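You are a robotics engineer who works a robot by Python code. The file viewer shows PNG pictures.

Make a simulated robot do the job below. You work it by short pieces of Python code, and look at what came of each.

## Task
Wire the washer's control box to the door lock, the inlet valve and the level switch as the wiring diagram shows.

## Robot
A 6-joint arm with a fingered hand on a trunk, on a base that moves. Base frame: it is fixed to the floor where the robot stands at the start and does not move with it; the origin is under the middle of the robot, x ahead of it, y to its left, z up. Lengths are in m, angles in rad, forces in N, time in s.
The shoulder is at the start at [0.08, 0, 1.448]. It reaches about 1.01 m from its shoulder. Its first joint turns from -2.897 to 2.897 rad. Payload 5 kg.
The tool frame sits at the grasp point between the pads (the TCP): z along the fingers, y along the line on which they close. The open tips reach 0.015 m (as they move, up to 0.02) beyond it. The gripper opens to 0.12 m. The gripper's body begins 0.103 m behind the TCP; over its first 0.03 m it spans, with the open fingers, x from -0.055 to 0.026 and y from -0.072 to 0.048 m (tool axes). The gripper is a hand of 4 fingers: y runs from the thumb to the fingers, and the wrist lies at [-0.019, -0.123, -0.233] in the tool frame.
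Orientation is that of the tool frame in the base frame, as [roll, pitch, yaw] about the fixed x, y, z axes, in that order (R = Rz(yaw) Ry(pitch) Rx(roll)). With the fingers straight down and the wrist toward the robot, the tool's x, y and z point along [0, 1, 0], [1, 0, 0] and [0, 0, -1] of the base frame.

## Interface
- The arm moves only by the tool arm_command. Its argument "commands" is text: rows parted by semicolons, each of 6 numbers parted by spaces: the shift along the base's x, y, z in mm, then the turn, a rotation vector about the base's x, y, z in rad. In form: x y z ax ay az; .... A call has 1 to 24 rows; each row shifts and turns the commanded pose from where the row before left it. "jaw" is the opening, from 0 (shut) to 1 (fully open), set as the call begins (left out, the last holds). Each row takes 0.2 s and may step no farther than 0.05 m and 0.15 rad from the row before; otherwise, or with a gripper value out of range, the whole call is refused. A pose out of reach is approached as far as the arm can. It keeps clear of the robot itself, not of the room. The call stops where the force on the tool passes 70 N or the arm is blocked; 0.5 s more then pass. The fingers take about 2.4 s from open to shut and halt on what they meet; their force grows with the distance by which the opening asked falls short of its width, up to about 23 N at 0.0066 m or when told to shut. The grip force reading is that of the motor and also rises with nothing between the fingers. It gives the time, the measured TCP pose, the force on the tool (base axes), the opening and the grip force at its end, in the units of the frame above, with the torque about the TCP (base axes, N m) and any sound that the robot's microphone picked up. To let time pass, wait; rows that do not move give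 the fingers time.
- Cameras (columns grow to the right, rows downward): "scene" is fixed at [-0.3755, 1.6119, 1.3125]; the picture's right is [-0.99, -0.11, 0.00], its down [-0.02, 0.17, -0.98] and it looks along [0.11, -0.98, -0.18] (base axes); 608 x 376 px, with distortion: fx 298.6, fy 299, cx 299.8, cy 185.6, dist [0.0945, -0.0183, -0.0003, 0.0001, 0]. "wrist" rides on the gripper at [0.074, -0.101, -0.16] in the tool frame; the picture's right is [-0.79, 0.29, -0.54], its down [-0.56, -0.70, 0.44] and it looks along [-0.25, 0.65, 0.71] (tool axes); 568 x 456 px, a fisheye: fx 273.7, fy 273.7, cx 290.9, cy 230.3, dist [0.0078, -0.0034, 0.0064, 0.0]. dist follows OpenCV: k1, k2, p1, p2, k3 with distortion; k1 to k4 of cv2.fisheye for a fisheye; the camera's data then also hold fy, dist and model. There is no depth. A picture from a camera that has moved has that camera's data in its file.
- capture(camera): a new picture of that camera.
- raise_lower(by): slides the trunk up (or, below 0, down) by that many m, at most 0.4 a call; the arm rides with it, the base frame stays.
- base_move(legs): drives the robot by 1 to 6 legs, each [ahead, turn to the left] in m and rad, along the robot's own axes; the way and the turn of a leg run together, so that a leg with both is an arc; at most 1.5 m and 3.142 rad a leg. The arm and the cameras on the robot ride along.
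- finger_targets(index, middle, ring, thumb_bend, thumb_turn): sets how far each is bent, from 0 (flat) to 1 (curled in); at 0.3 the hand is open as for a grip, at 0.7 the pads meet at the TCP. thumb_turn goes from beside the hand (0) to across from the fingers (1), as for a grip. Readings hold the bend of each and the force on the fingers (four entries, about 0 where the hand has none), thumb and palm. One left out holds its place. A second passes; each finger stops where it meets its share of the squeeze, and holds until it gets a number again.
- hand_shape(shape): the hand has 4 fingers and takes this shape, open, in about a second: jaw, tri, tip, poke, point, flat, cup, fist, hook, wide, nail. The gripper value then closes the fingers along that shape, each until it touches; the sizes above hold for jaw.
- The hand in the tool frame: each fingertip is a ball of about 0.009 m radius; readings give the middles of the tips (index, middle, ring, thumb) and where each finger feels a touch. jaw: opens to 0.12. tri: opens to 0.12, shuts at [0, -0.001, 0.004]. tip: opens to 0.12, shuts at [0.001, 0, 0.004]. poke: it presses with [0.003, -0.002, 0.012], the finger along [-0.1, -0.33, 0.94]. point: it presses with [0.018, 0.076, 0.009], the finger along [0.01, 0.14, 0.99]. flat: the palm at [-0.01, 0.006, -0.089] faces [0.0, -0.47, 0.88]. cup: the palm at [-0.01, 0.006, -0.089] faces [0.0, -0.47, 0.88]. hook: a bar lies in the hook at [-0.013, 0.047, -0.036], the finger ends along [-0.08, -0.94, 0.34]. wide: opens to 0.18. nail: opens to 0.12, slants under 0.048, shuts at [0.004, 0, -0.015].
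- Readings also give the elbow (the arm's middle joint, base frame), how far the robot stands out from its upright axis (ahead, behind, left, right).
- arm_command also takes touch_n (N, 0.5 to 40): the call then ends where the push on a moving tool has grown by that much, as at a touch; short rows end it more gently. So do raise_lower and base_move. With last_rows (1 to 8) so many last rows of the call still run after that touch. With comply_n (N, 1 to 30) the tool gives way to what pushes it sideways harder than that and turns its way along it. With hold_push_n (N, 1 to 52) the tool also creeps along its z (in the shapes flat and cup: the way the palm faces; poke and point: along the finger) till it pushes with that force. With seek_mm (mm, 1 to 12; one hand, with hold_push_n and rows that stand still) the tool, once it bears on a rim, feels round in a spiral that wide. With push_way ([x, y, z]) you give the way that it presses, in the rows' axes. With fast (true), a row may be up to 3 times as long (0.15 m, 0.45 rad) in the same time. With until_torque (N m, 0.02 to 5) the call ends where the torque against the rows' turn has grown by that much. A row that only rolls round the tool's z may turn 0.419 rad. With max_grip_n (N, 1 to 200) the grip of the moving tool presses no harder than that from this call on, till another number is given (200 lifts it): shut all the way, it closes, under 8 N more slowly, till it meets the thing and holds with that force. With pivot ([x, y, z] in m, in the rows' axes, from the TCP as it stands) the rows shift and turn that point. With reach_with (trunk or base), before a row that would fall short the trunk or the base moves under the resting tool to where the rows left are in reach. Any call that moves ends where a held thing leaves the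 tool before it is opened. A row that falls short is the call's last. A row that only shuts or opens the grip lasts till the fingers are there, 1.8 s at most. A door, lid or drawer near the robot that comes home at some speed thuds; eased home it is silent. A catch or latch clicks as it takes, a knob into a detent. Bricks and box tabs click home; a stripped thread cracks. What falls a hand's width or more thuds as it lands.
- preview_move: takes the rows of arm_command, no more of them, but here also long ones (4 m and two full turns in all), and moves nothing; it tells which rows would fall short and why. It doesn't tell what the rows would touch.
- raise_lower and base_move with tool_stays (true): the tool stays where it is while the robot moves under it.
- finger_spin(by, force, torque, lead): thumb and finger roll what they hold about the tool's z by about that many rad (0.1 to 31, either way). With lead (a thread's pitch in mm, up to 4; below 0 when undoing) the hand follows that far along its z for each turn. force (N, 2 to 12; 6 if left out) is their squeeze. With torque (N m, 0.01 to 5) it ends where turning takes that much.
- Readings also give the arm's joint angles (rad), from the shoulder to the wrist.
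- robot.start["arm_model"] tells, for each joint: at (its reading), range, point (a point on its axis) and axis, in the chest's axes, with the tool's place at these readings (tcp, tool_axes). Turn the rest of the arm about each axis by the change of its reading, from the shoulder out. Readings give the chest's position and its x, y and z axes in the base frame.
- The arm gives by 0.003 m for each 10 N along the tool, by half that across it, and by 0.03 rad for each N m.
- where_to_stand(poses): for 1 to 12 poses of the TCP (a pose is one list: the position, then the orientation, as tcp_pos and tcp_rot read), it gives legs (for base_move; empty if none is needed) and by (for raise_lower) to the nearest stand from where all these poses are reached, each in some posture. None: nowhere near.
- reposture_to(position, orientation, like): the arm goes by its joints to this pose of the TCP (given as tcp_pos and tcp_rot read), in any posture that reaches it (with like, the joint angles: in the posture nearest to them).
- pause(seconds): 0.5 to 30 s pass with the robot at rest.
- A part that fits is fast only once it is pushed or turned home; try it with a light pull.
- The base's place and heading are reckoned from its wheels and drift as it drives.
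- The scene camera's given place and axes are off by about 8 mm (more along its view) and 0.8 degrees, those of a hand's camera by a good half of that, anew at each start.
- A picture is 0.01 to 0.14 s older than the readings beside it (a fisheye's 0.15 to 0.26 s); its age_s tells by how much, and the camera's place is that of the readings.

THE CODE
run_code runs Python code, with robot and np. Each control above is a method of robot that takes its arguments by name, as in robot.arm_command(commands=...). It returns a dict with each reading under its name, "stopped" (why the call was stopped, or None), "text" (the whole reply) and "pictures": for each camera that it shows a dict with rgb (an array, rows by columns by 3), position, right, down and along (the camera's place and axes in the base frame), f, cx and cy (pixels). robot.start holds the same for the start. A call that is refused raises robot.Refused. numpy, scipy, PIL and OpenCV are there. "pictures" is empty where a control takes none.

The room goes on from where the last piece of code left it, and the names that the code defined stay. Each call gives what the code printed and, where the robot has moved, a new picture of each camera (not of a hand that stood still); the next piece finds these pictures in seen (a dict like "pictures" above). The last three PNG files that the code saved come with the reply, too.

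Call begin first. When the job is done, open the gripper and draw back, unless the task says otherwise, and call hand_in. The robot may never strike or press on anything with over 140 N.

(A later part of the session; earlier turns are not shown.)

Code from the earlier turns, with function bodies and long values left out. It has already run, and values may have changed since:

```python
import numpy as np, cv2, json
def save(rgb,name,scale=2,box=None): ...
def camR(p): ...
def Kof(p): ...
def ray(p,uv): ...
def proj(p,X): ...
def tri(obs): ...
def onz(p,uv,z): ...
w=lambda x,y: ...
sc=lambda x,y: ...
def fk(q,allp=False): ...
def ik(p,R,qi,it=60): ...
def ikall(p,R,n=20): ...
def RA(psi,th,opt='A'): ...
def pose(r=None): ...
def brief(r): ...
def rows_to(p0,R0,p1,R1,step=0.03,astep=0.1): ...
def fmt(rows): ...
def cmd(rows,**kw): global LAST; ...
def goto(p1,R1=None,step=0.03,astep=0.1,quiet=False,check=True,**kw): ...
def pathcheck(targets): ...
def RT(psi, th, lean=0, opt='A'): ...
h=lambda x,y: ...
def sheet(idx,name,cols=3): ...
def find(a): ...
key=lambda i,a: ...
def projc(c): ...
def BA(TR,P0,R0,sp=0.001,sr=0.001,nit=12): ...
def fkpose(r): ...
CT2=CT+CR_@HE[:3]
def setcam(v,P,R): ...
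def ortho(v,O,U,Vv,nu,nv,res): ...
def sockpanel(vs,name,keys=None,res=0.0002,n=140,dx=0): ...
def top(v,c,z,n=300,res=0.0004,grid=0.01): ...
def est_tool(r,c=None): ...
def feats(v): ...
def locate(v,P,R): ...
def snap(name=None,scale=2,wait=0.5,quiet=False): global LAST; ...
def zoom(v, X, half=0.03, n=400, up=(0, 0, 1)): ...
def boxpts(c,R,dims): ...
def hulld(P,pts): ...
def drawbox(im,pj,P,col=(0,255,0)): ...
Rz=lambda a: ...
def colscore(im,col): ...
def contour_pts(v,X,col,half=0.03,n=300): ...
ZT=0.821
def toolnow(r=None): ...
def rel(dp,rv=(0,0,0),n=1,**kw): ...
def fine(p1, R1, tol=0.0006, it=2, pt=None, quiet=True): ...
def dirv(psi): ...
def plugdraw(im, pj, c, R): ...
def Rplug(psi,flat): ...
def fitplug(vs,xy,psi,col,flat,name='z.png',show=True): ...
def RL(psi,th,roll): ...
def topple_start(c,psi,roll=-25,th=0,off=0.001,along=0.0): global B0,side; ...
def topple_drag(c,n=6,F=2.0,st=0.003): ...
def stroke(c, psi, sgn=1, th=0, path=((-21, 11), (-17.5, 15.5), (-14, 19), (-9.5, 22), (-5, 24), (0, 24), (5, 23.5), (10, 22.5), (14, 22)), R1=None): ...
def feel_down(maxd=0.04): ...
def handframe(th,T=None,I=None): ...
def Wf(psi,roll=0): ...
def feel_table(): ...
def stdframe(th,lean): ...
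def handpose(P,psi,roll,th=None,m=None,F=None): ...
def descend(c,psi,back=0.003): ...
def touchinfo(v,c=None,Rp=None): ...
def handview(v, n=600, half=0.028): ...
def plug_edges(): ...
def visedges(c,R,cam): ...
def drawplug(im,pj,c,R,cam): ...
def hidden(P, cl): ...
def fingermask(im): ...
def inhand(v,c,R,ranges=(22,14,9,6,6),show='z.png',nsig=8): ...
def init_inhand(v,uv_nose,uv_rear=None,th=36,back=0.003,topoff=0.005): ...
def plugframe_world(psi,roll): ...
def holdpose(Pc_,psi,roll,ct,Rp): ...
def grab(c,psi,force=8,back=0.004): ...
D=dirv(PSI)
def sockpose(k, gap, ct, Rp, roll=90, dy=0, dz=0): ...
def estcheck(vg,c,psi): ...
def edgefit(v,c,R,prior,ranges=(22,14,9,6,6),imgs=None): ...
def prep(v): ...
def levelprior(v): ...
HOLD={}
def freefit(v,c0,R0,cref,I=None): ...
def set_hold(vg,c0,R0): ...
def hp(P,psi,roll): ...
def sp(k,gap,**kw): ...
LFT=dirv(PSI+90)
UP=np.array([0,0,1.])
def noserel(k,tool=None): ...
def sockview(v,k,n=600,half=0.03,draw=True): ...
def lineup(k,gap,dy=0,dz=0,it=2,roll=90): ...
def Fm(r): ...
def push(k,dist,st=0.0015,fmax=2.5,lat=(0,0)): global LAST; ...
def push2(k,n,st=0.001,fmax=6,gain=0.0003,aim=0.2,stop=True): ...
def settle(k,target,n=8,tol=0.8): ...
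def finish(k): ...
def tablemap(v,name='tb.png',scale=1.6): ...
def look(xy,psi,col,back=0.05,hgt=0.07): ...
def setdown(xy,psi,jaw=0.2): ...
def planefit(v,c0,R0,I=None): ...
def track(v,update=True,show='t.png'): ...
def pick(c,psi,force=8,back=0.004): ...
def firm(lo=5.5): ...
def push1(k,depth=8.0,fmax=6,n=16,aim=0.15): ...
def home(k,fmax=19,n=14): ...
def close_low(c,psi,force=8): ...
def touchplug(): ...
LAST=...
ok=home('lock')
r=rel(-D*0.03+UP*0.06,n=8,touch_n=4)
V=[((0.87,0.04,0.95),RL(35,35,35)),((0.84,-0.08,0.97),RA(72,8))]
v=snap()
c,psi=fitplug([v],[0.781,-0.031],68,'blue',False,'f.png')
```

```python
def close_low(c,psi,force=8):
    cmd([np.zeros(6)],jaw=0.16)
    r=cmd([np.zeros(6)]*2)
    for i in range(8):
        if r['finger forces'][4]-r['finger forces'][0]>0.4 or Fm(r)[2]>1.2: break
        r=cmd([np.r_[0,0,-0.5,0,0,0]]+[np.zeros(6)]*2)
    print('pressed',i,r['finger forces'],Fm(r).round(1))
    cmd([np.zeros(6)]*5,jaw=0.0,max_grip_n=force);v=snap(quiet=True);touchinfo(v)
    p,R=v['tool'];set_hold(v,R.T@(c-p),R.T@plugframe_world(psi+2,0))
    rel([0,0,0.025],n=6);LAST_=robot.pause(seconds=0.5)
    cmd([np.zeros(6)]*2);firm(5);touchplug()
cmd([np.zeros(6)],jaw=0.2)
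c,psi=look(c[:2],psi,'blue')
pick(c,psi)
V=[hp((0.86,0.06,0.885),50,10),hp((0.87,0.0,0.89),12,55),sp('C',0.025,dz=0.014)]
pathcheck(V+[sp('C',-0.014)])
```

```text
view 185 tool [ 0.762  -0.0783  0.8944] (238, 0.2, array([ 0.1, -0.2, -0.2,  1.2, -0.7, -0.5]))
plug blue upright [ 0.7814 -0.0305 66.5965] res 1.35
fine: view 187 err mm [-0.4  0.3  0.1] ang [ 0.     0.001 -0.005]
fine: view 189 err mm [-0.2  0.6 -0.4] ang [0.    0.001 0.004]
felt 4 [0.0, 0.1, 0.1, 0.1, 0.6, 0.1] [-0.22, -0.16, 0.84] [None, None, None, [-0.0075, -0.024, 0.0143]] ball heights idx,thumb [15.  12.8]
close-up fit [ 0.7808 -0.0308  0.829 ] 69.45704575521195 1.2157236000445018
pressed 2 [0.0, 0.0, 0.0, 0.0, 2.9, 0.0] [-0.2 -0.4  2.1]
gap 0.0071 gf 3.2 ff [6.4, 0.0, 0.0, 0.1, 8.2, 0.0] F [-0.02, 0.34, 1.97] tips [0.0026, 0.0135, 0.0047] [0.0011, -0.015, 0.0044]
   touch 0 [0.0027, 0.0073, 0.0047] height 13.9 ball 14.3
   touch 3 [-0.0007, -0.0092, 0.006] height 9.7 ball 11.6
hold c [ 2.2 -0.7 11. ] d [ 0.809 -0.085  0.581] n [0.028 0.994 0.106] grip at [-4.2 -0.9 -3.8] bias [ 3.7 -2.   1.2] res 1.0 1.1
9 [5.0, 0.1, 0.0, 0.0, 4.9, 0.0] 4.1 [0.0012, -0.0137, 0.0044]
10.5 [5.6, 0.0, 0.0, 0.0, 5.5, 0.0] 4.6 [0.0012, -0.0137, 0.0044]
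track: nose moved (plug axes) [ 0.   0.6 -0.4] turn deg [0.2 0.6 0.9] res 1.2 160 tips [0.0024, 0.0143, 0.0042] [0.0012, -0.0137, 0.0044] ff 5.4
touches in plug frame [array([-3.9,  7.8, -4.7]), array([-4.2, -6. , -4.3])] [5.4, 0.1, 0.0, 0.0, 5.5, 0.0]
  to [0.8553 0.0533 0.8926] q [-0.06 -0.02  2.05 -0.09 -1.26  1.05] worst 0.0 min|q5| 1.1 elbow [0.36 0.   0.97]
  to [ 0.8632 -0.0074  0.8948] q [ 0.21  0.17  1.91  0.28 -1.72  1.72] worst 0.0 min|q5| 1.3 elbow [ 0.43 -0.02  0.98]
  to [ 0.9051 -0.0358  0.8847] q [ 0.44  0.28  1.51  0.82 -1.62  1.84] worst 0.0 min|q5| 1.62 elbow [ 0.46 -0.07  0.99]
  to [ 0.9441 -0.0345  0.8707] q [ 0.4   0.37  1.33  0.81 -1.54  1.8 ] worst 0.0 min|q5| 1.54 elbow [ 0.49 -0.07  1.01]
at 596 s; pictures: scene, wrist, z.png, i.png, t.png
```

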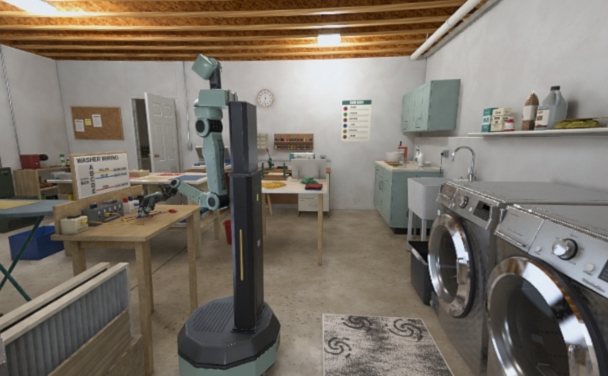

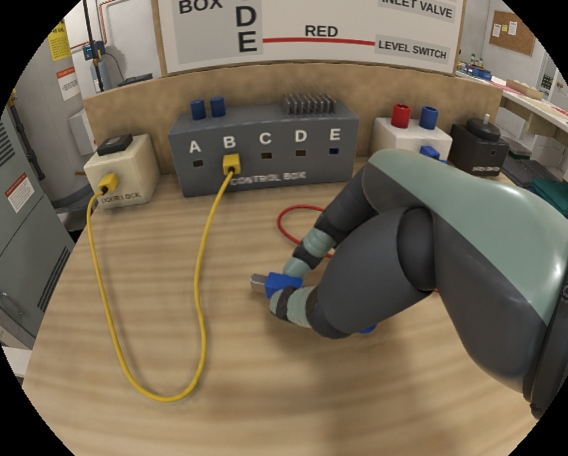

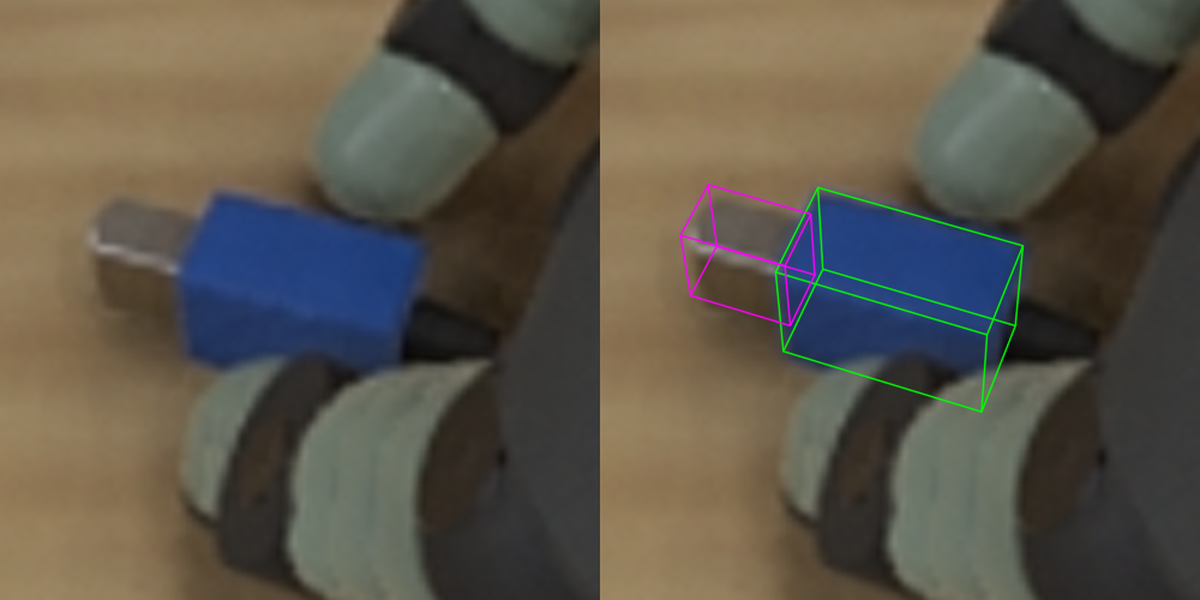

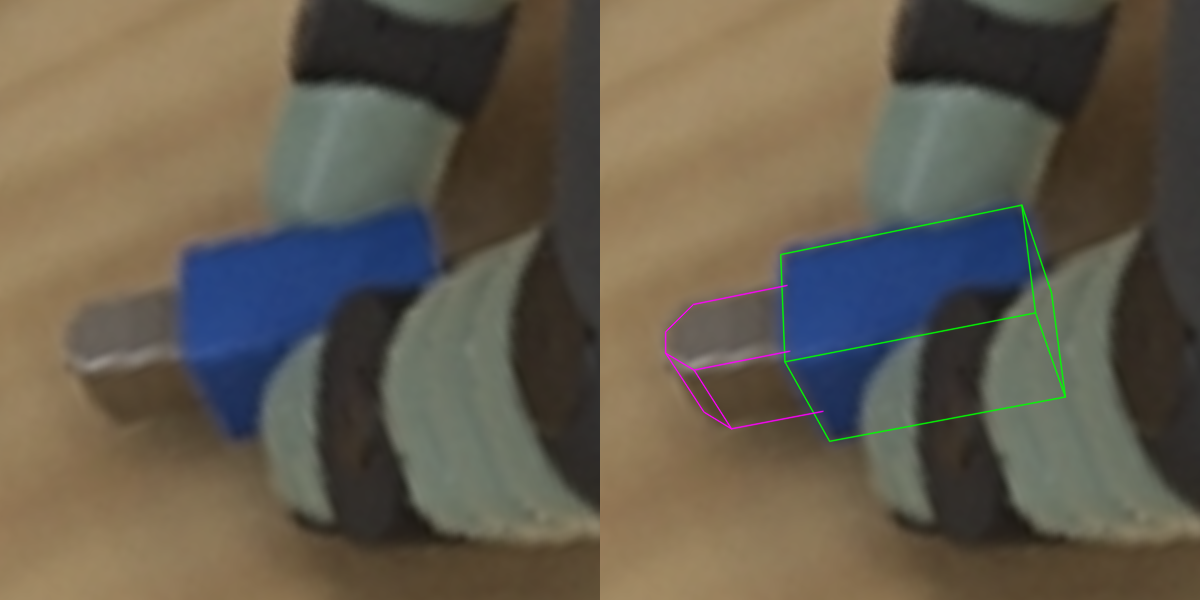

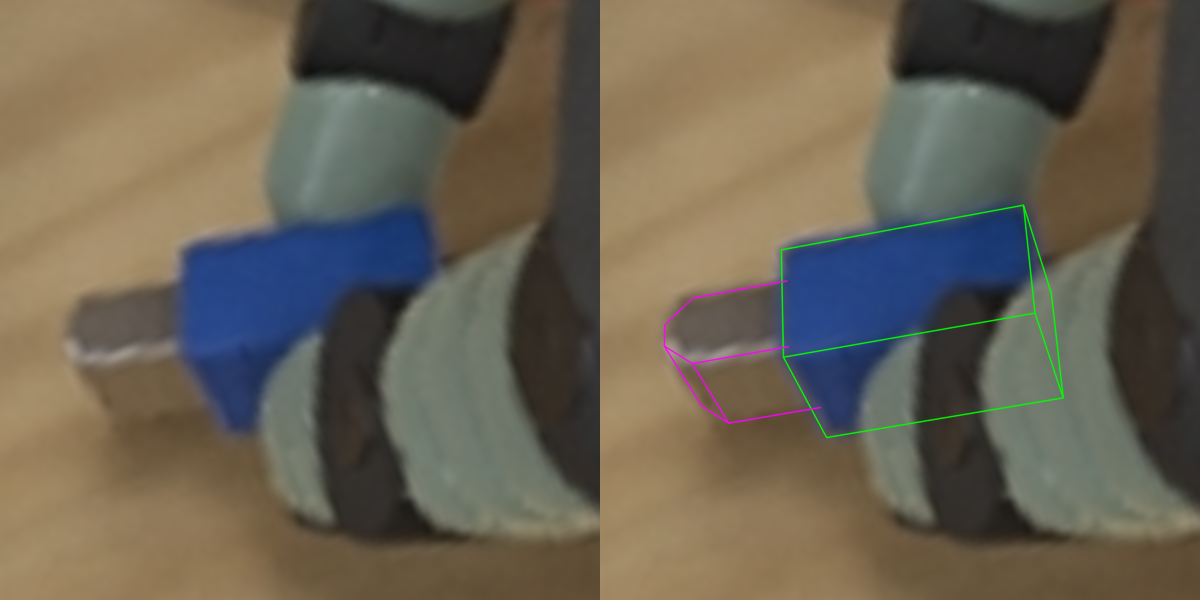

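```python
def depthfix(frac=0.5,n=3):
    global LAST
    es=[]
    for i in range(n):
        LAST=robot.pause(seconds=0.5);tc=LAST['touch'];es.append(HOLD['R'][:,1]@((np.array(tc[0])+tc[3])/2-HOLD['c']))
    ry=(HOLD['c']-CT2)/np.linalg.norm(HOLD['c']-CT2);s_=frac*np.mean(es)/(ry@HOLD['R'][:,1]);print('depth fix mm',round(s_*1000,1),np.round(np.array(es)*1000,1))
    HOLD['c']=HOLD['c']+ry*s_;HOLD['c0']=HOLD['c0']+ry*s_
depthfix()
V=[hp((0.85,0.06,0.888),50,10),hp((0.86,0.0,0.895),12,55),sp('C',0.025,dz=0.016)]
for p_,R_ in V: goto(p_,R_,quiet=True,step=0.015,astep=0.07)
v=snap('w');track(v,update=False)
v=lineup('C',0.006)
```

```text
depth fix mm 0.7 [0.8 1.2 0.4]
view 193 tool [ 0.9071 -0.0384  0.8869] (13, 0.35, array([ 0.1, -0.3,  0.1,  0. , -0.3, -0.1]))
track: nose moved (plug axes) [ 0.3  0.8 -0.6] turn deg [0.4 1.4 2.1] res 1.6 150 tips [0.0024, 0.0143, 0.0042] [0.001, -0.0134, 0.0039] ff 5.8
fine: view 196 err mm [ 0.4 -0.5  0.7] ang [ 0.007 -0.004 -0.006]
nose rel [-6.4  0.7 -1. ] [-5.9  0.7 -0.1] [-0.1, 0.05, 0.06]
at 609 s; pictures: scene, wrist, w.png, t.png, z.png
```

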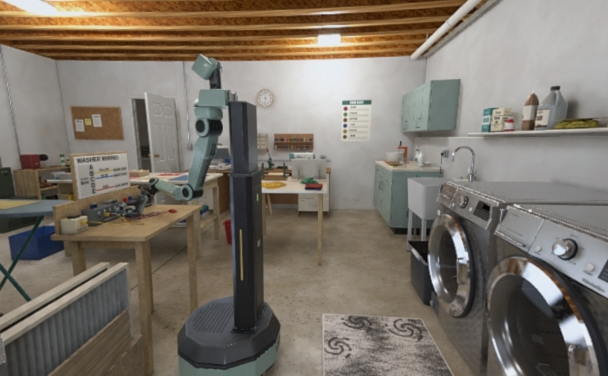

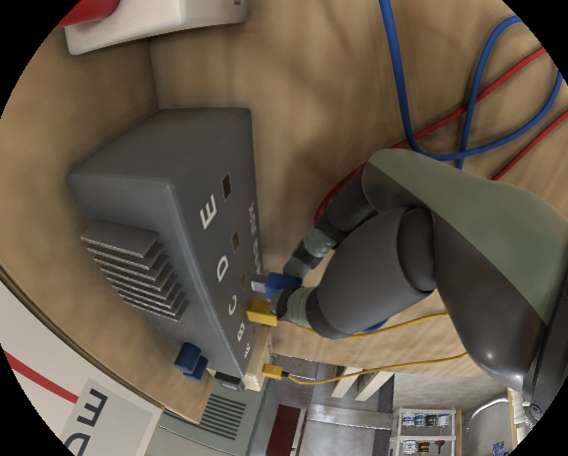

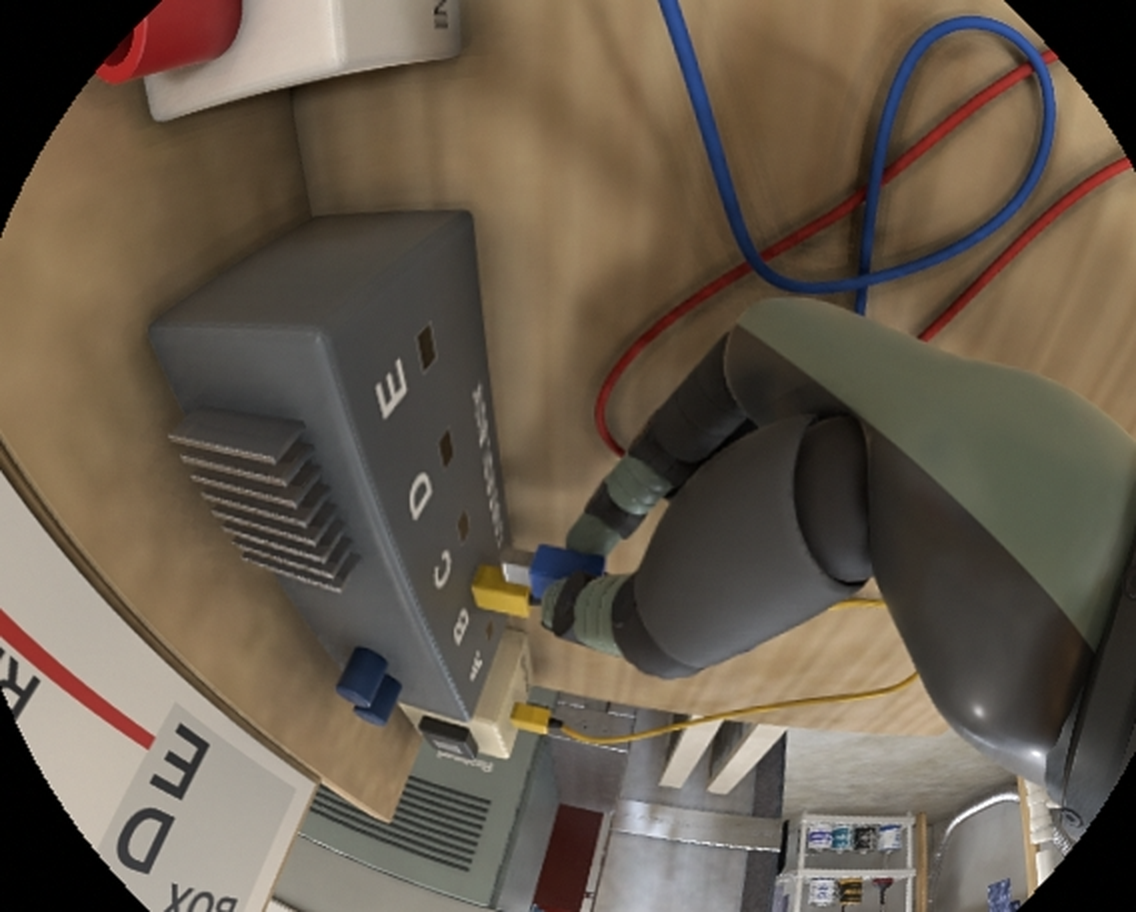

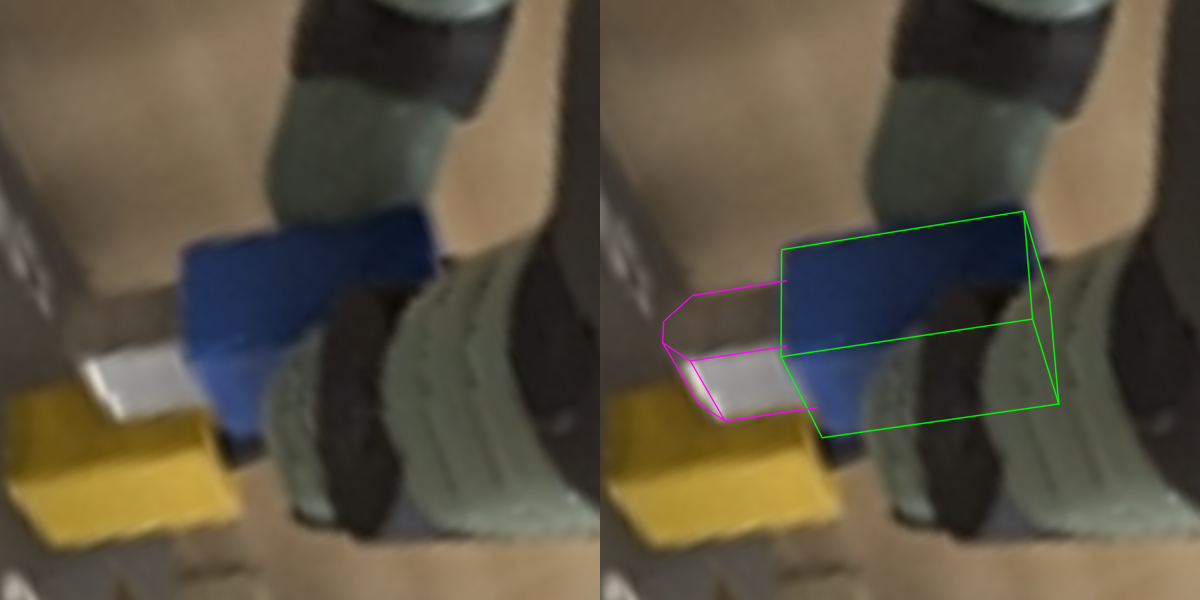

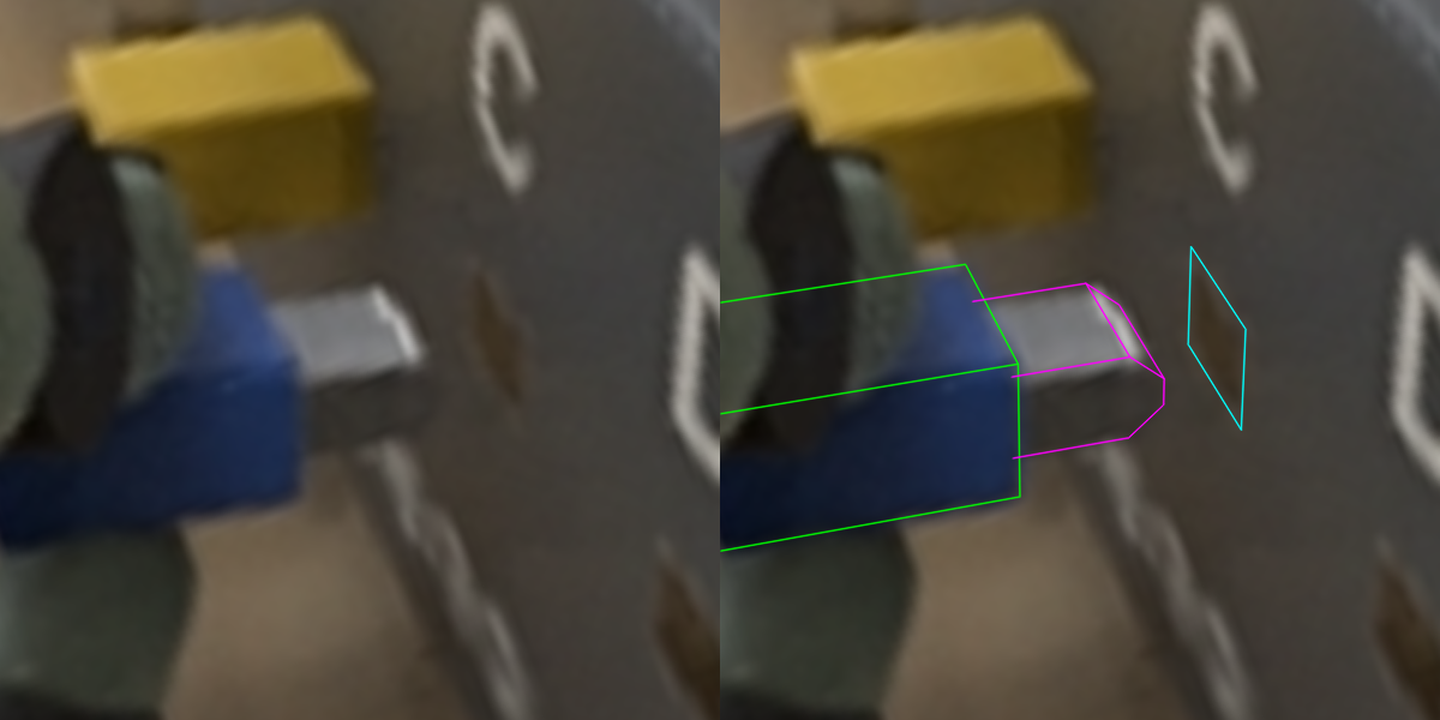

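```python
rel(UP*0.0007-LFT*0.0008)
v=push1('C')
```

```text
[-4.7  0.8  0.2] F [ 0.2  0.2 -0.2] th [0.001, -0.0134, 0.0039] 5.8 [] None
[-2.1  1.  -0.2] F [ 0.1 -0.1 -0.4] th [0.001, -0.0134, 0.0039] 5.8 [] None
[-1.   0.   1.1] F [-0.2  0.2  0.2] th [0.001, -0.0134, 0.0039] 5.9 [] None
[-0.7  0.4  0.7] F [-0.2 -0.1 -0.2] th [0.001, -0.0134, 0.0039] 5.8 [] None
[ 0.2 -0.1  0.7] F [-0.4 -0.2 -0. ] th [0.001, -0.0134, 0.0039] 5.7 [] None
[ 2.3 -0.3  1.1] F [-1.6 -0.2 -0.1] th [0.001, -0.0134, 0.0039] 5.8 [] None
[ 2.8 -1.1  0.3] F [-2.1 -0.7  0.1] th [0.001, -0.0134, 0.0039] 8.7 [] None
[ 3.2 -0.6 -0.3] F [-3.  -0.5 -0.3] th [0.0016, -0.0129, 0.0039] 11.5 [] None
[ 4.3 -0.7 -0.4] F [-4.5 -0.9  0.4] th [0.0006, -0.0138, 0.0044] 11.3 [] None
[ 5.8 -0.1 -0.3] F [-3.2 -1.1  0.2] th [0.0014, -0.0137, 0.0031] 11.1 [] None
[ 6.  -0.2 -0.8] F [-3.9 -0.8  0.7] th [0.0014, -0.0137, 0.0031] 11.1 [] None
[ 6.8 -0.1 -0.4] F [-5.7 -0.9 -0.4] th [0.0014, -0.0137, 0.0031] 11.7 [] None
[ 7.2 -0.3  0. ] F [-6.  -0.9 -0.5] th [0.0014, -0.0137, 0.0031] 11.7 [] None
at 623 s; pictures: scene, wrist, z.png
```

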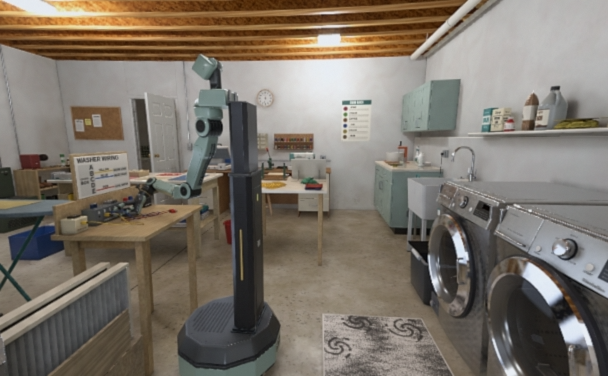

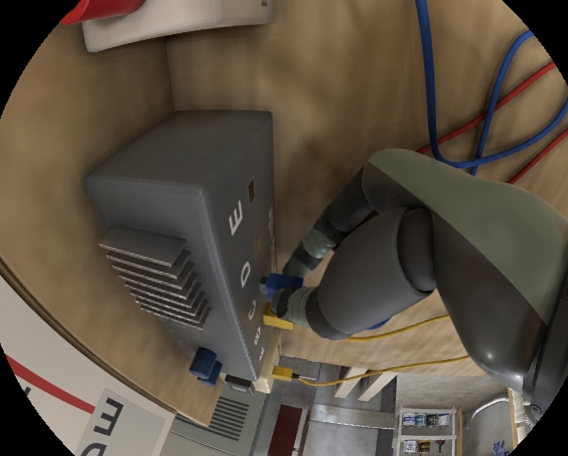

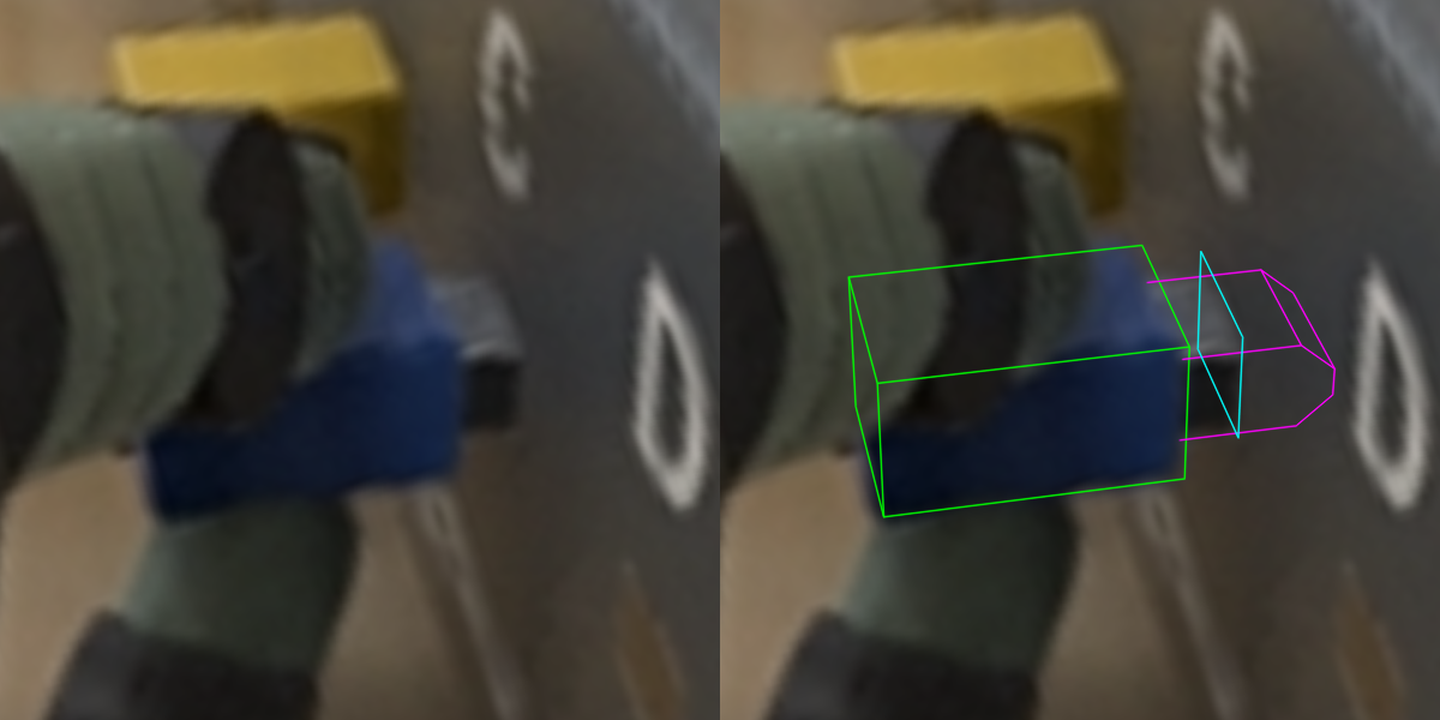

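```python
ok=home('C')
if ok:
    v=finish('C')
    r=rel(-D*0.03+UP*0.06,n=8,touch_n=4);print(r['stopped'])
    V=[((0.87,-0.12,0.95),RL(35,35,35)),((0.84,-0.30,0.99),RA(78,0))];pathcheck(V)
    for p_,R_ in V: goto(p_,R_,quiet=True)
    v=snap();tablemap(v)
```

```text
[-5.9 -1.2 -0.1] [17.6, 0.0, 0.0, 0.0, 17.5, 0.0]
[ 9.2 -0.5  0.1] F [-7.5 -1.7 -0.5] th [0.0011, -0.013, 0.0028] 17.8 [] None
[ 9.5 -0.8  0. ] F [-9.1 -1.7  0.4] th [0.0003, -0.0129, 0.0035] 17.5 [] None
[10.3 -0.8  0.2] F [-11.1  -2.7  -0.4] th [0.0003, -0.0129, 0.0035] 18.3 [] None
[10.3 -1.2  0.2] F [-11.9  -0.9  -0.3] th [0.0003, -0.0129, 0.0035] 18.4 [] None
[13.8 -0.1 -0.5] F [-10.5  -1.3   0.8] th [0.0003, -0.0129, 0.0035] 17.8 ['heard: snap'] None
   [13.4 -0.5  0.4] F [-6.  -0.5 -0.3] [] None
   [13.4  0.4  1.2] F [-3.7  0.2 -1.4] [] None
   [12.9 -0.2  1. ] F [ 0.6  0.2 -0.2] [] None
   [12.3 -0.9  0.2] F [ 2.3  0.4 -0. ] [] None
   [12.6 -1.2  0.7] F [ 0.8 -0.2 -0.2] [] None
   [12.5 -1.1  0.5] F [ 0.3 -0.1 -0.2] [] None
   [12.8 -2.1 -0.5] F [-1.4  0.8  0.9] [] None
   [12.6 -1.3 -0.5] F [-0.7 -0.2  0.7] [] None
open 0.0233 [0.0, 0.0, 0.1, 0.1, 0.0, 0.0] [-0.2 -0.1  0.1]
None [0.0, 0.1, 0.1, 0.0, 0.1, 0.0] [ 0.4 -1.   0.1]
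view 201 tool [ 0.9296 -0.0656  0.8739] (15, 0.35, array([-0.1, -0.1, -0.3, -0.6,  0.2,  0. ]))
None
  to [ 0.87 -0.12  0.95] q [ 0.45  0.34  1.85  0.36 -1.82  1.03] worst 0.0 min|q5| 1.77 elbow [ 0.48 -0.08  1.  ]
  to [ 0.84 -0.3   0.99] q [ 0.64  0.44  1.87  0.26 -1.7  -0.32] worst 0.0 min|q5| 1.7 elbow [ 0.49 -0.13  1.02]
view 202 tool [ 0.8398 -0.3007  0.9908] (160, 0.27, array([ 0.2,  0.2, -0.6, -0.1, -0.7, -0.1]))
at 651 s; pictures: scene, wrist, z.png, w.png, tb.png
```

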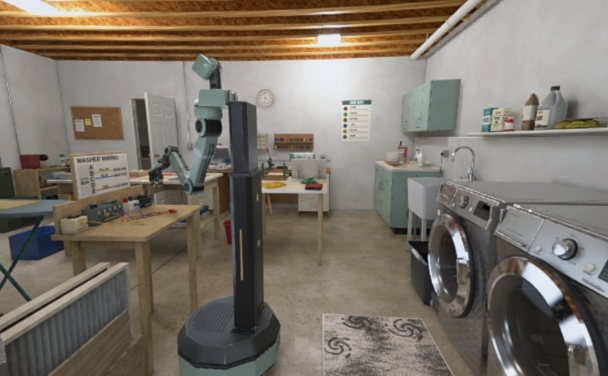

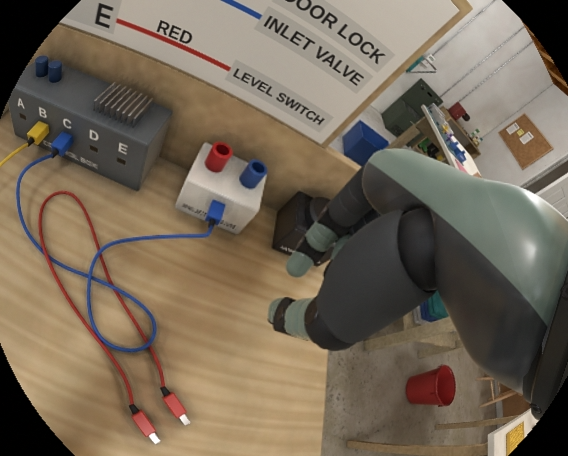

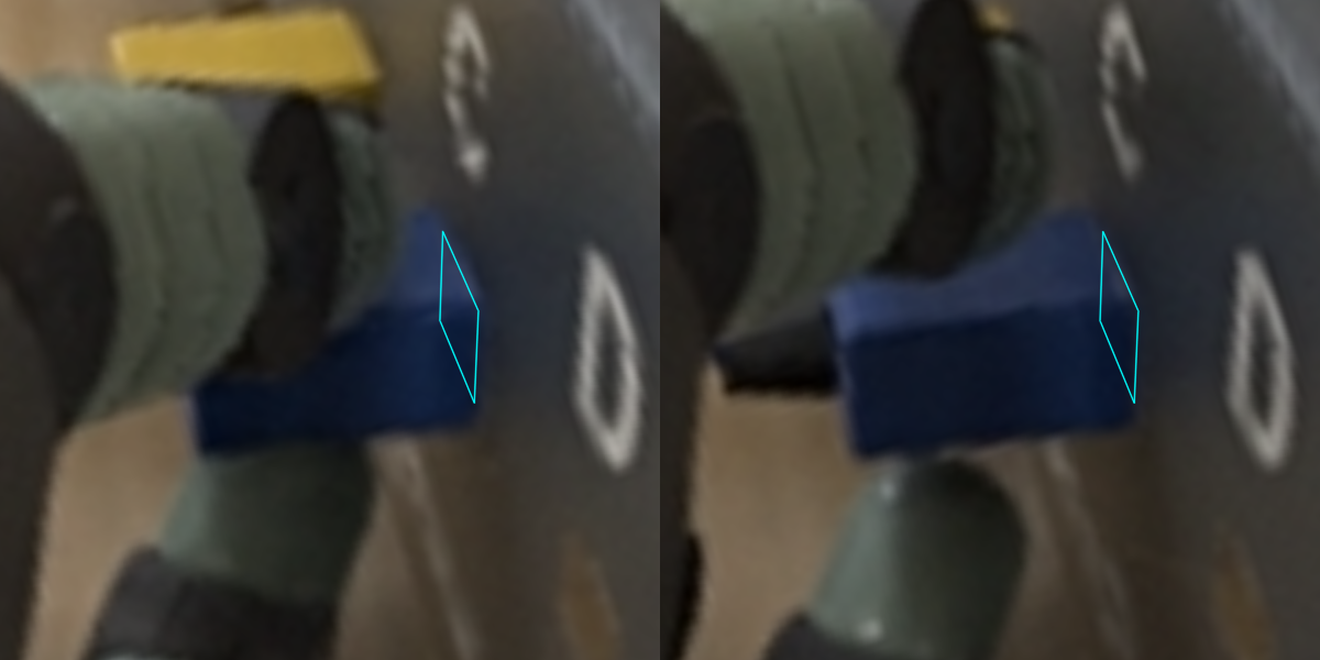

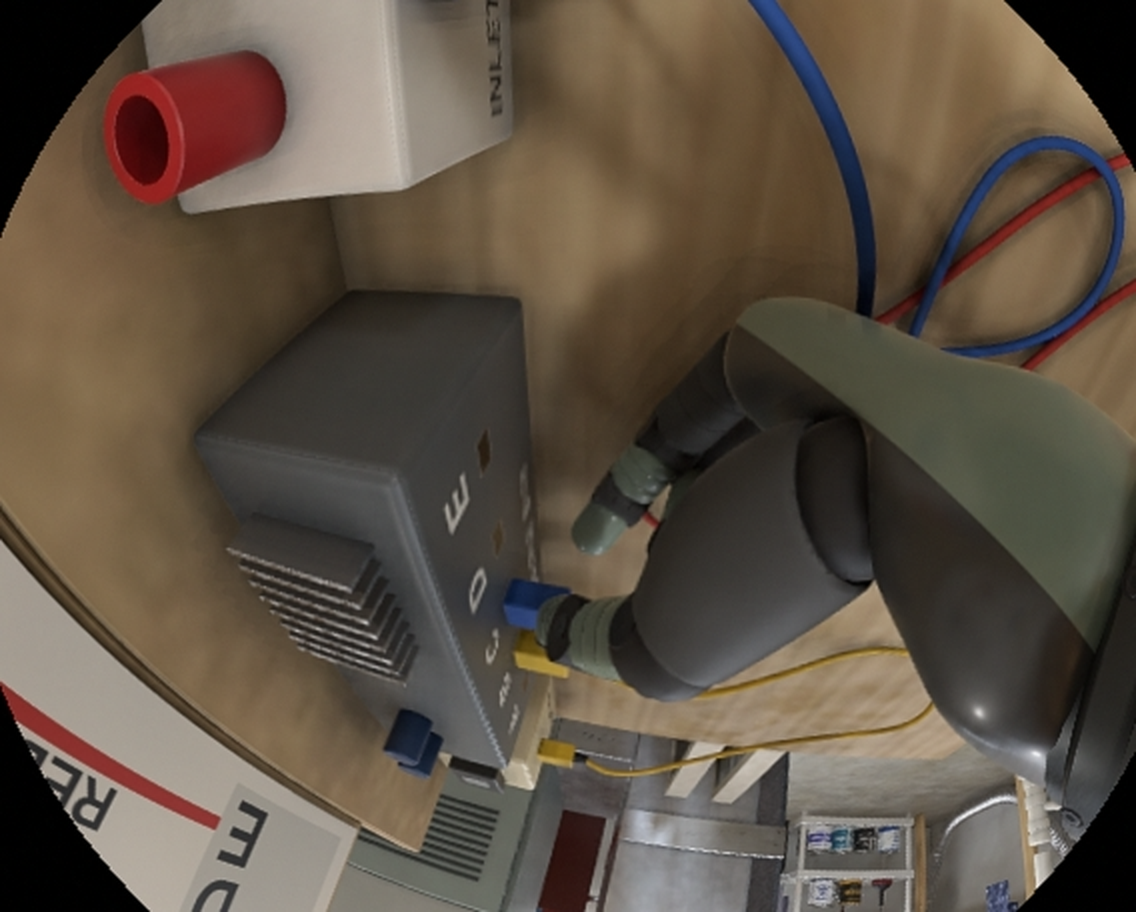

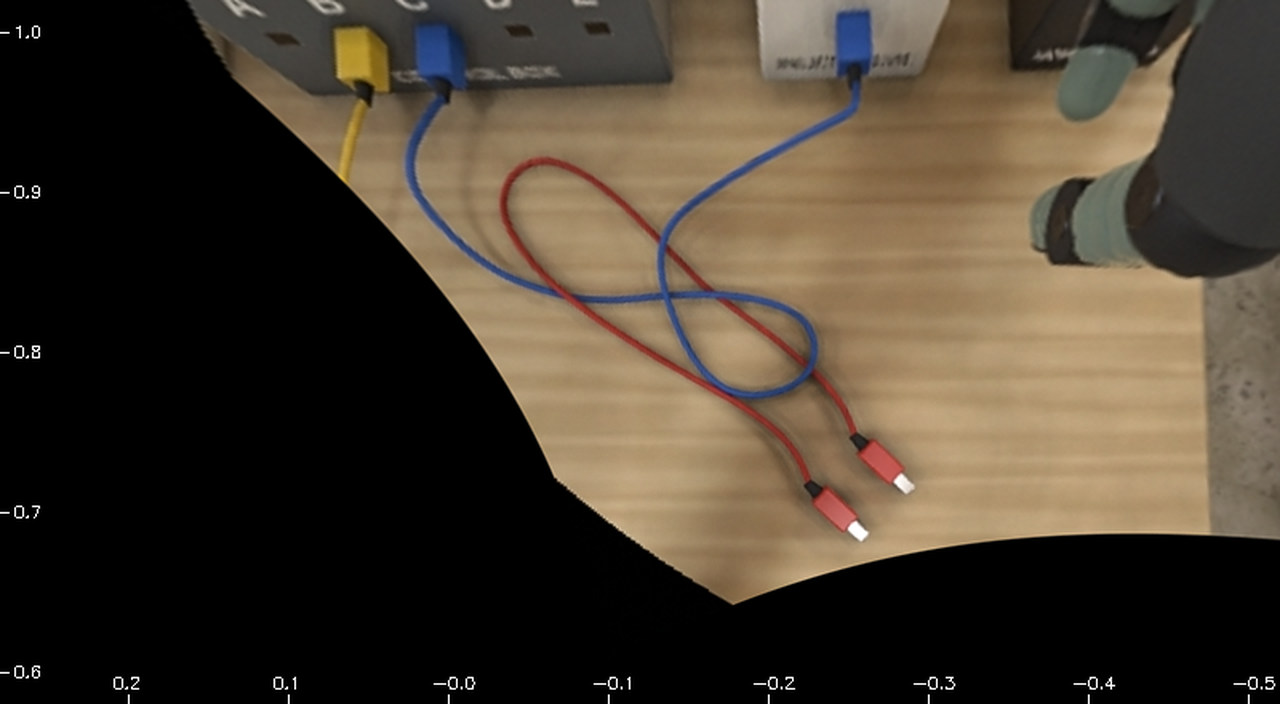

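```python
r2,psi2=fitplug([v],[0.733,-0.2685],-134.5,'red',False,'f.png')
r1,psi1=fitplug([v],[0.7045,-0.240],-134.5,'red',False,show=False)
LAST=robot.raise_lower(by=0.07);print(LAST['chest position'])
m0,F0=stdframe(4,1);F0=F0@np.diag([-1,-1,1.])
pathcheck([handpose(np.r_[r2[:2],ZT+0.07]+dirv(psi2)*0.035,psi2,0),handpose(np.r_[r2[:2],ZT+0.012],psi2,0),handpose((0.75,-0.33,0.855),-85,0),handpose((0.82,-0.375,0.855),-25,0),handpose((0.82,-0.375,0.833),-25,0),handpose((0.82,-0.375,0.88),-25,0)])
mm,FF=stdframe(36,4)
pathcheck([handpose((0.8,-0.35,0.9),60,0,m=mm,F=FF),handpose((0.78,-0.355,0.89),-25,0,m=mm,F=FF),handpose((0.82,-0.375,0.833),-25,0,m=mm,F=FF)])
```

```text
plug red upright [   0.7324   -0.2688 -135.862 ] res 2.02
plug red upright [   0.7031   -0.2404 -132.0474] res 1.7
[0.2458, -0.001, 1.4423]
  to [ 0.7067 -0.2936  0.8952] q [ 0.7  -0.05  2.   -0.   -1.28  0.12] worst 0.0 min|q5| 1.28 elbow [ 0.34 -0.01  1.03]
  to [ 0.7318 -0.2693  0.8372] q [ 0.6  -0.06  1.84 -0.07 -1.12  0.23] worst 0.0 min|q5| 1.12 elbow [ 0.34 -0.01  1.03]
  to [ 0.75   -0.3308  0.8592] q [ 0.89  0.26  1.51  0.58 -1.44 -0.94] worst 0.0 min|q5| 1.12 elbow [ 0.41 -0.11  1.06]
  to [ 0.8207 -0.3754  0.8592] q [ 0.82  1.02  0.16  0.57 -1.53 -2.06] worst 0.0329 min|q5| 1.47 elbow [ 0.58 -0.27  1.26]
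  to [ 0.8207 -0.3754  0.8372] q [ 0.82  1.    0.16  0.57 -1.5  -2.07] worst 0.0421 min|q5| 1.5 elbow [ 0.57 -0.27  1.25]
  to [ 0.8207 -0.3754  0.8842] q [ 0.82  1.05  0.16  0.57 -1.56 -2.04] worst 0.0407 min|q5| 1.5 elbow [ 0.58 -0.27  1.27]
  to [ 0.7984 -0.3524  0.9031] q [ 0.98  0.31  1.4   0.83 -1.27 -0.33] worst 0.0 min|q5| 1.27 elbow [ 0.41 -0.13  1.07]
  to [ 0.7775 -0.3536  0.8931] q [ 0.42  0.06  1.69 -0.77 -1.22  1.85] worst 0.0 min|q5| 0.85 elbow [ 0.38 -0.03  1.04]
  to [ 0.8175 -0.3736  0.8361] q [ 0.42  0.18  1.37 -0.83 -1.08  2.01] worst 0.0001 min|q5| 1.08 elbow [ 0.43 -0.05  1.05]
at 653 s; pictures: scene, wrist, f.png
```

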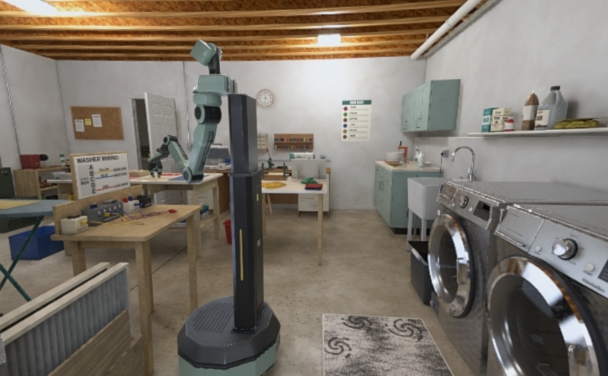

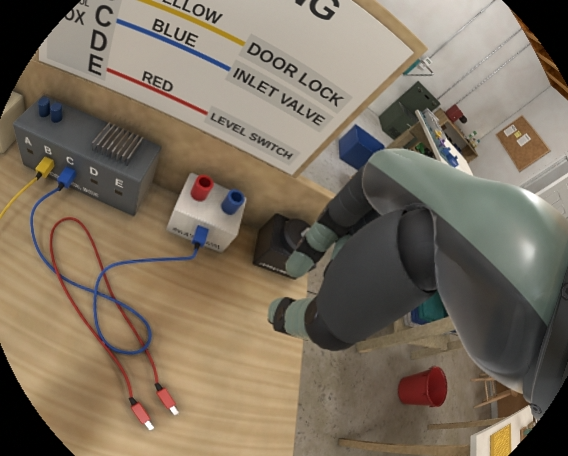

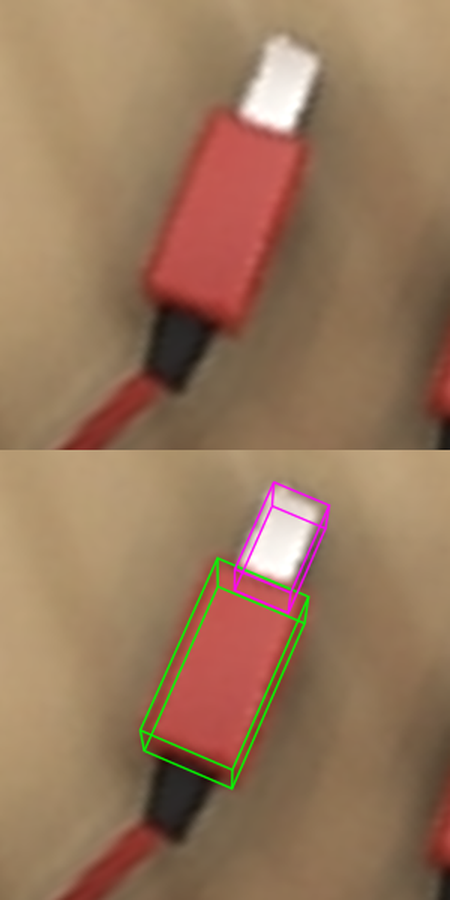

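```python
v=snap('now.png')
print(LAST['text'])
```

```text
view 203 tool [ 0.84   -0.3009  1.0607] (200, 0.27, array([-0.5, -0.4,  0.2, -0.1, -0.5, -0.5]))
time: 653.3
tcp_pos: [0.8407, -0.3012, 1.0597]
tcp_rot: [3.141, 0.0, 1.358]
force: [0.1, -0.8, 1.1]
mean force: [0.49, -0.12, -0.11]
ft_torque: [-0.02, 0.0, 0.02]
finger_gap: 0.0233
grasp_force: 0.0
shape: tip
bend: [0.62, 0.93, 0.95, 0.62, 1.0]
finger forces: [0.1, 0.1, 0.0, 0.1, 0.0, 0.0]
fingertips: [[0.0009, 0.0193, 0.0048], [-0.0106, -0.004, -0.0558], [-0.0332, -0.0083, -0.0662], [0.0007, -0.0208, 0.0034]]
joint angles: [0.642, 0.445, 0.0, 1.868, 0.258, -1.707, -0.318]
elbow: [0.4958, -0.1273, 1.0918]
trunk travel left (down, up): [-0.723, 0.117]
robot x, y, heading: [0.2487, -0.0006, -0.004]
stands out: [0.649, 0.296, 0.338, 0.362]
chest position: [0.2456, -0.0009, 1.4423]
chest axes: [[1.0, -0.0017, -0.0001], [0.0017, 1.0, 0.0001], [0.0001, -0.0001, 1.0]]
at 653 s; pictures: scene, wrist, now.png.png
```

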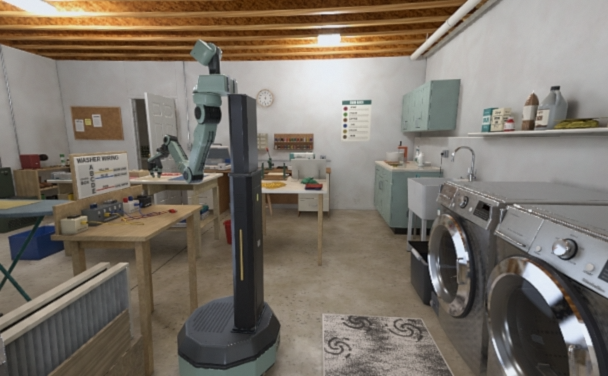

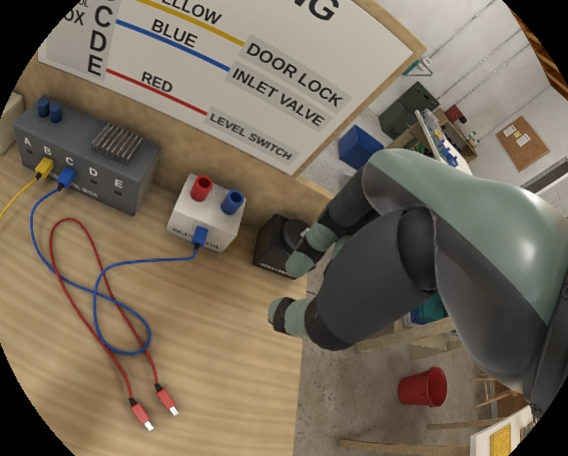

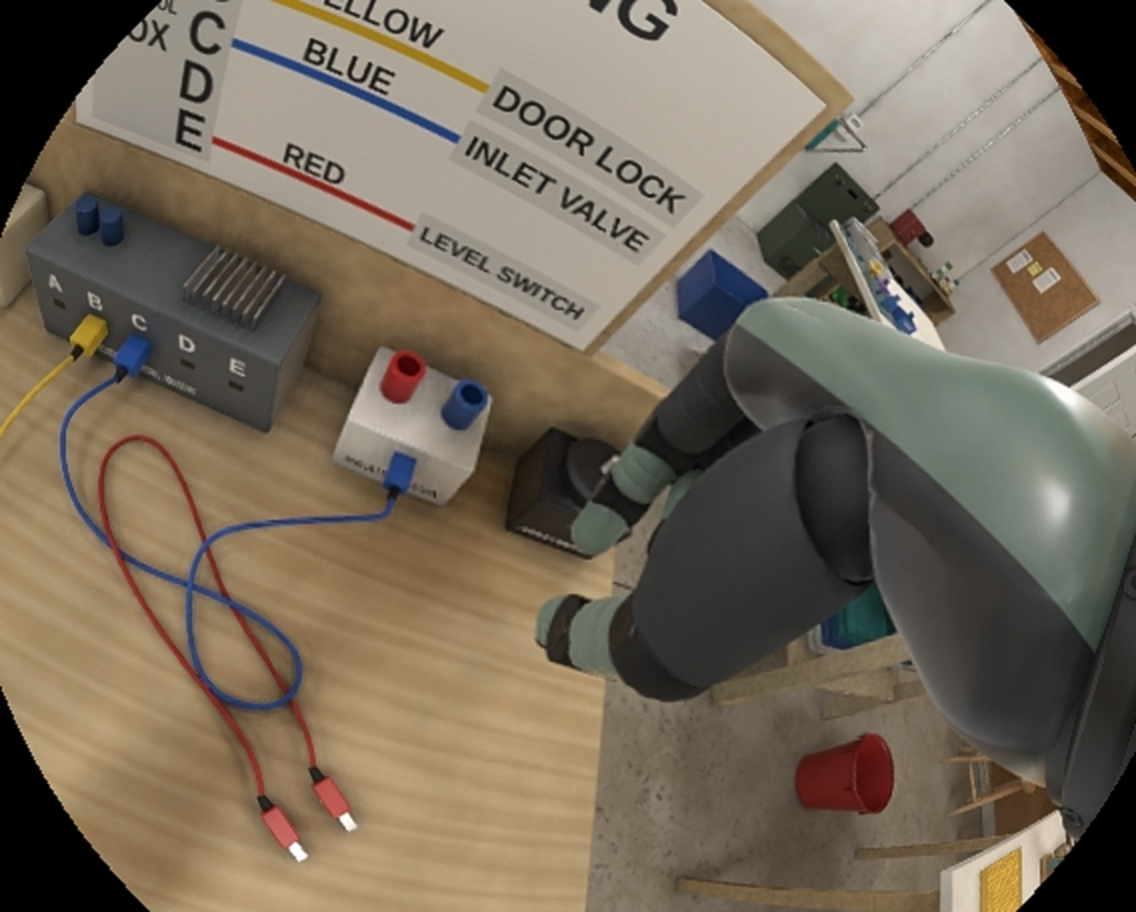

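```python
print(m0,F0,r2,psi2,r1,psi1)
def H(xy,psi,h=0.0065): return handpose(np.r_[xy,ZT+h],psi,0)
for st,hd in [((0.76,-0.34),-30),((0.78,-0.35),-30),((0.76,-0.35),-25)]:
    print(st,hd)
    pl,Rl=handpose(np.r_[r2[:2],ZT+0.07]+dirv(psi2)*0.035,psi2,0)
    pathcheck([(pl,Rl),H(r2[:2],psi2),H(((r2[0]+st[0])/2,(r2[1]+st[1])/2),-85,0.03),H(st,hd)])
```

```text
[0.0005 0.     0.0042] [[-0.9976  0.0012  0.0697]
 [ 0.     -0.9998  0.0175]
 [-0.0698 -0.0174 -0.9974]] [ 0.7324 -0.2688  0.8288] -135.8620113130505 [ 0.7031 -0.2404  0.8288] -132.04743438069227
(0.76, -0.34) -30
  to [ 0.7067 -0.2936  0.8952] q [ 0.7  -0.05  2.   -0.   -1.28  0.12] worst 0.0 min|q5| 1.28 elbow [ 0.34 -0.01  1.03]
  to [ 0.7318 -0.2693  0.8317] q [ 0.6  -0.06  1.82 -0.07 -1.1   0.23] worst 0.0 min|q5| 1.1 elbow [ 0.34 -0.01  1.03]
  to [ 0.7462 -0.3052  0.8552] q [ 0.87  0.2   1.58  0.57 -1.43 -0.91] worst 0.0 min|q5| 1.1 elbow [ 0.4  -0.09  1.05]
  to [ 0.7606 -0.3405  0.8317] q [ 0.86  0.68  0.73  0.6  -1.7  -1.89] worst 0.0 min|q5| 1.46 elbow [ 0.51 -0.22  1.15]
(0.78, -0.35) -30
  to [ 0.7067 -0.2936  0.8952] q [ 0.7  -0.05  2.   -0.   -1.28  0.12] worst 0.0 min|q5| 1.28 elbow [ 0.34 -0.01  1.03]
  to [ 0.7318 -0.2693  0.8317] q [ 0.6  -0.06  1.82 -0.07 -1.1   0.23] worst 0.0 min|q5| 1.1 elbow [ 0.34 -0.01  1.03]
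  to [ 0.7562 -0.3102  0.8552] q [ 0.86  0.23  1.54  0.57 -1.42 -0.91] worst 0.0 min|q5| 1.1 elbow [ 0.41 -0.1   1.05]
  to [ 0.7806 -0.3505  0.8317] q [ 0.84  0.8   0.5   0.6  -1.6  -1.94] worst 0.0 min|q5| 1.44 elbow [ 0.54 -0.24  1.19]
(0.76, -0.35) -25
  to [ 0.7067 -0.2936  0.8952] q [ 0.7  -0.05  2.   -0.   -1.28  0.12] worst 0.0 min|q5| 1.28 elbow [ 0.34 -0.01  1.03]
  to [ 0.7318 -0.2693  0.8317] q [ 0.6  -0.06  1.82 -0.07 -1.1   0.23] worst 0.0 min|q5| 1.1 elbow [ 0.34 -0.01  1.03]
  to [ 0.7462 -0.3102  0.8552] q [ 0.87  0.21  1.57  0.57 -1.43 -0.92] worst 0.0 min|q5| 1.1 elbow [ 0.4  -0.1   1.05]
  to [ 0.7607 -0.3504  0.8317] q [ 0.86  0.77  0.56  0.57 -1.68 -2.01] worst 0.0001 min|q5| 1.46 elbow [ 0.53 -0.24  1.18]
at 653 s; pictures: none, as the robot has not moved
```

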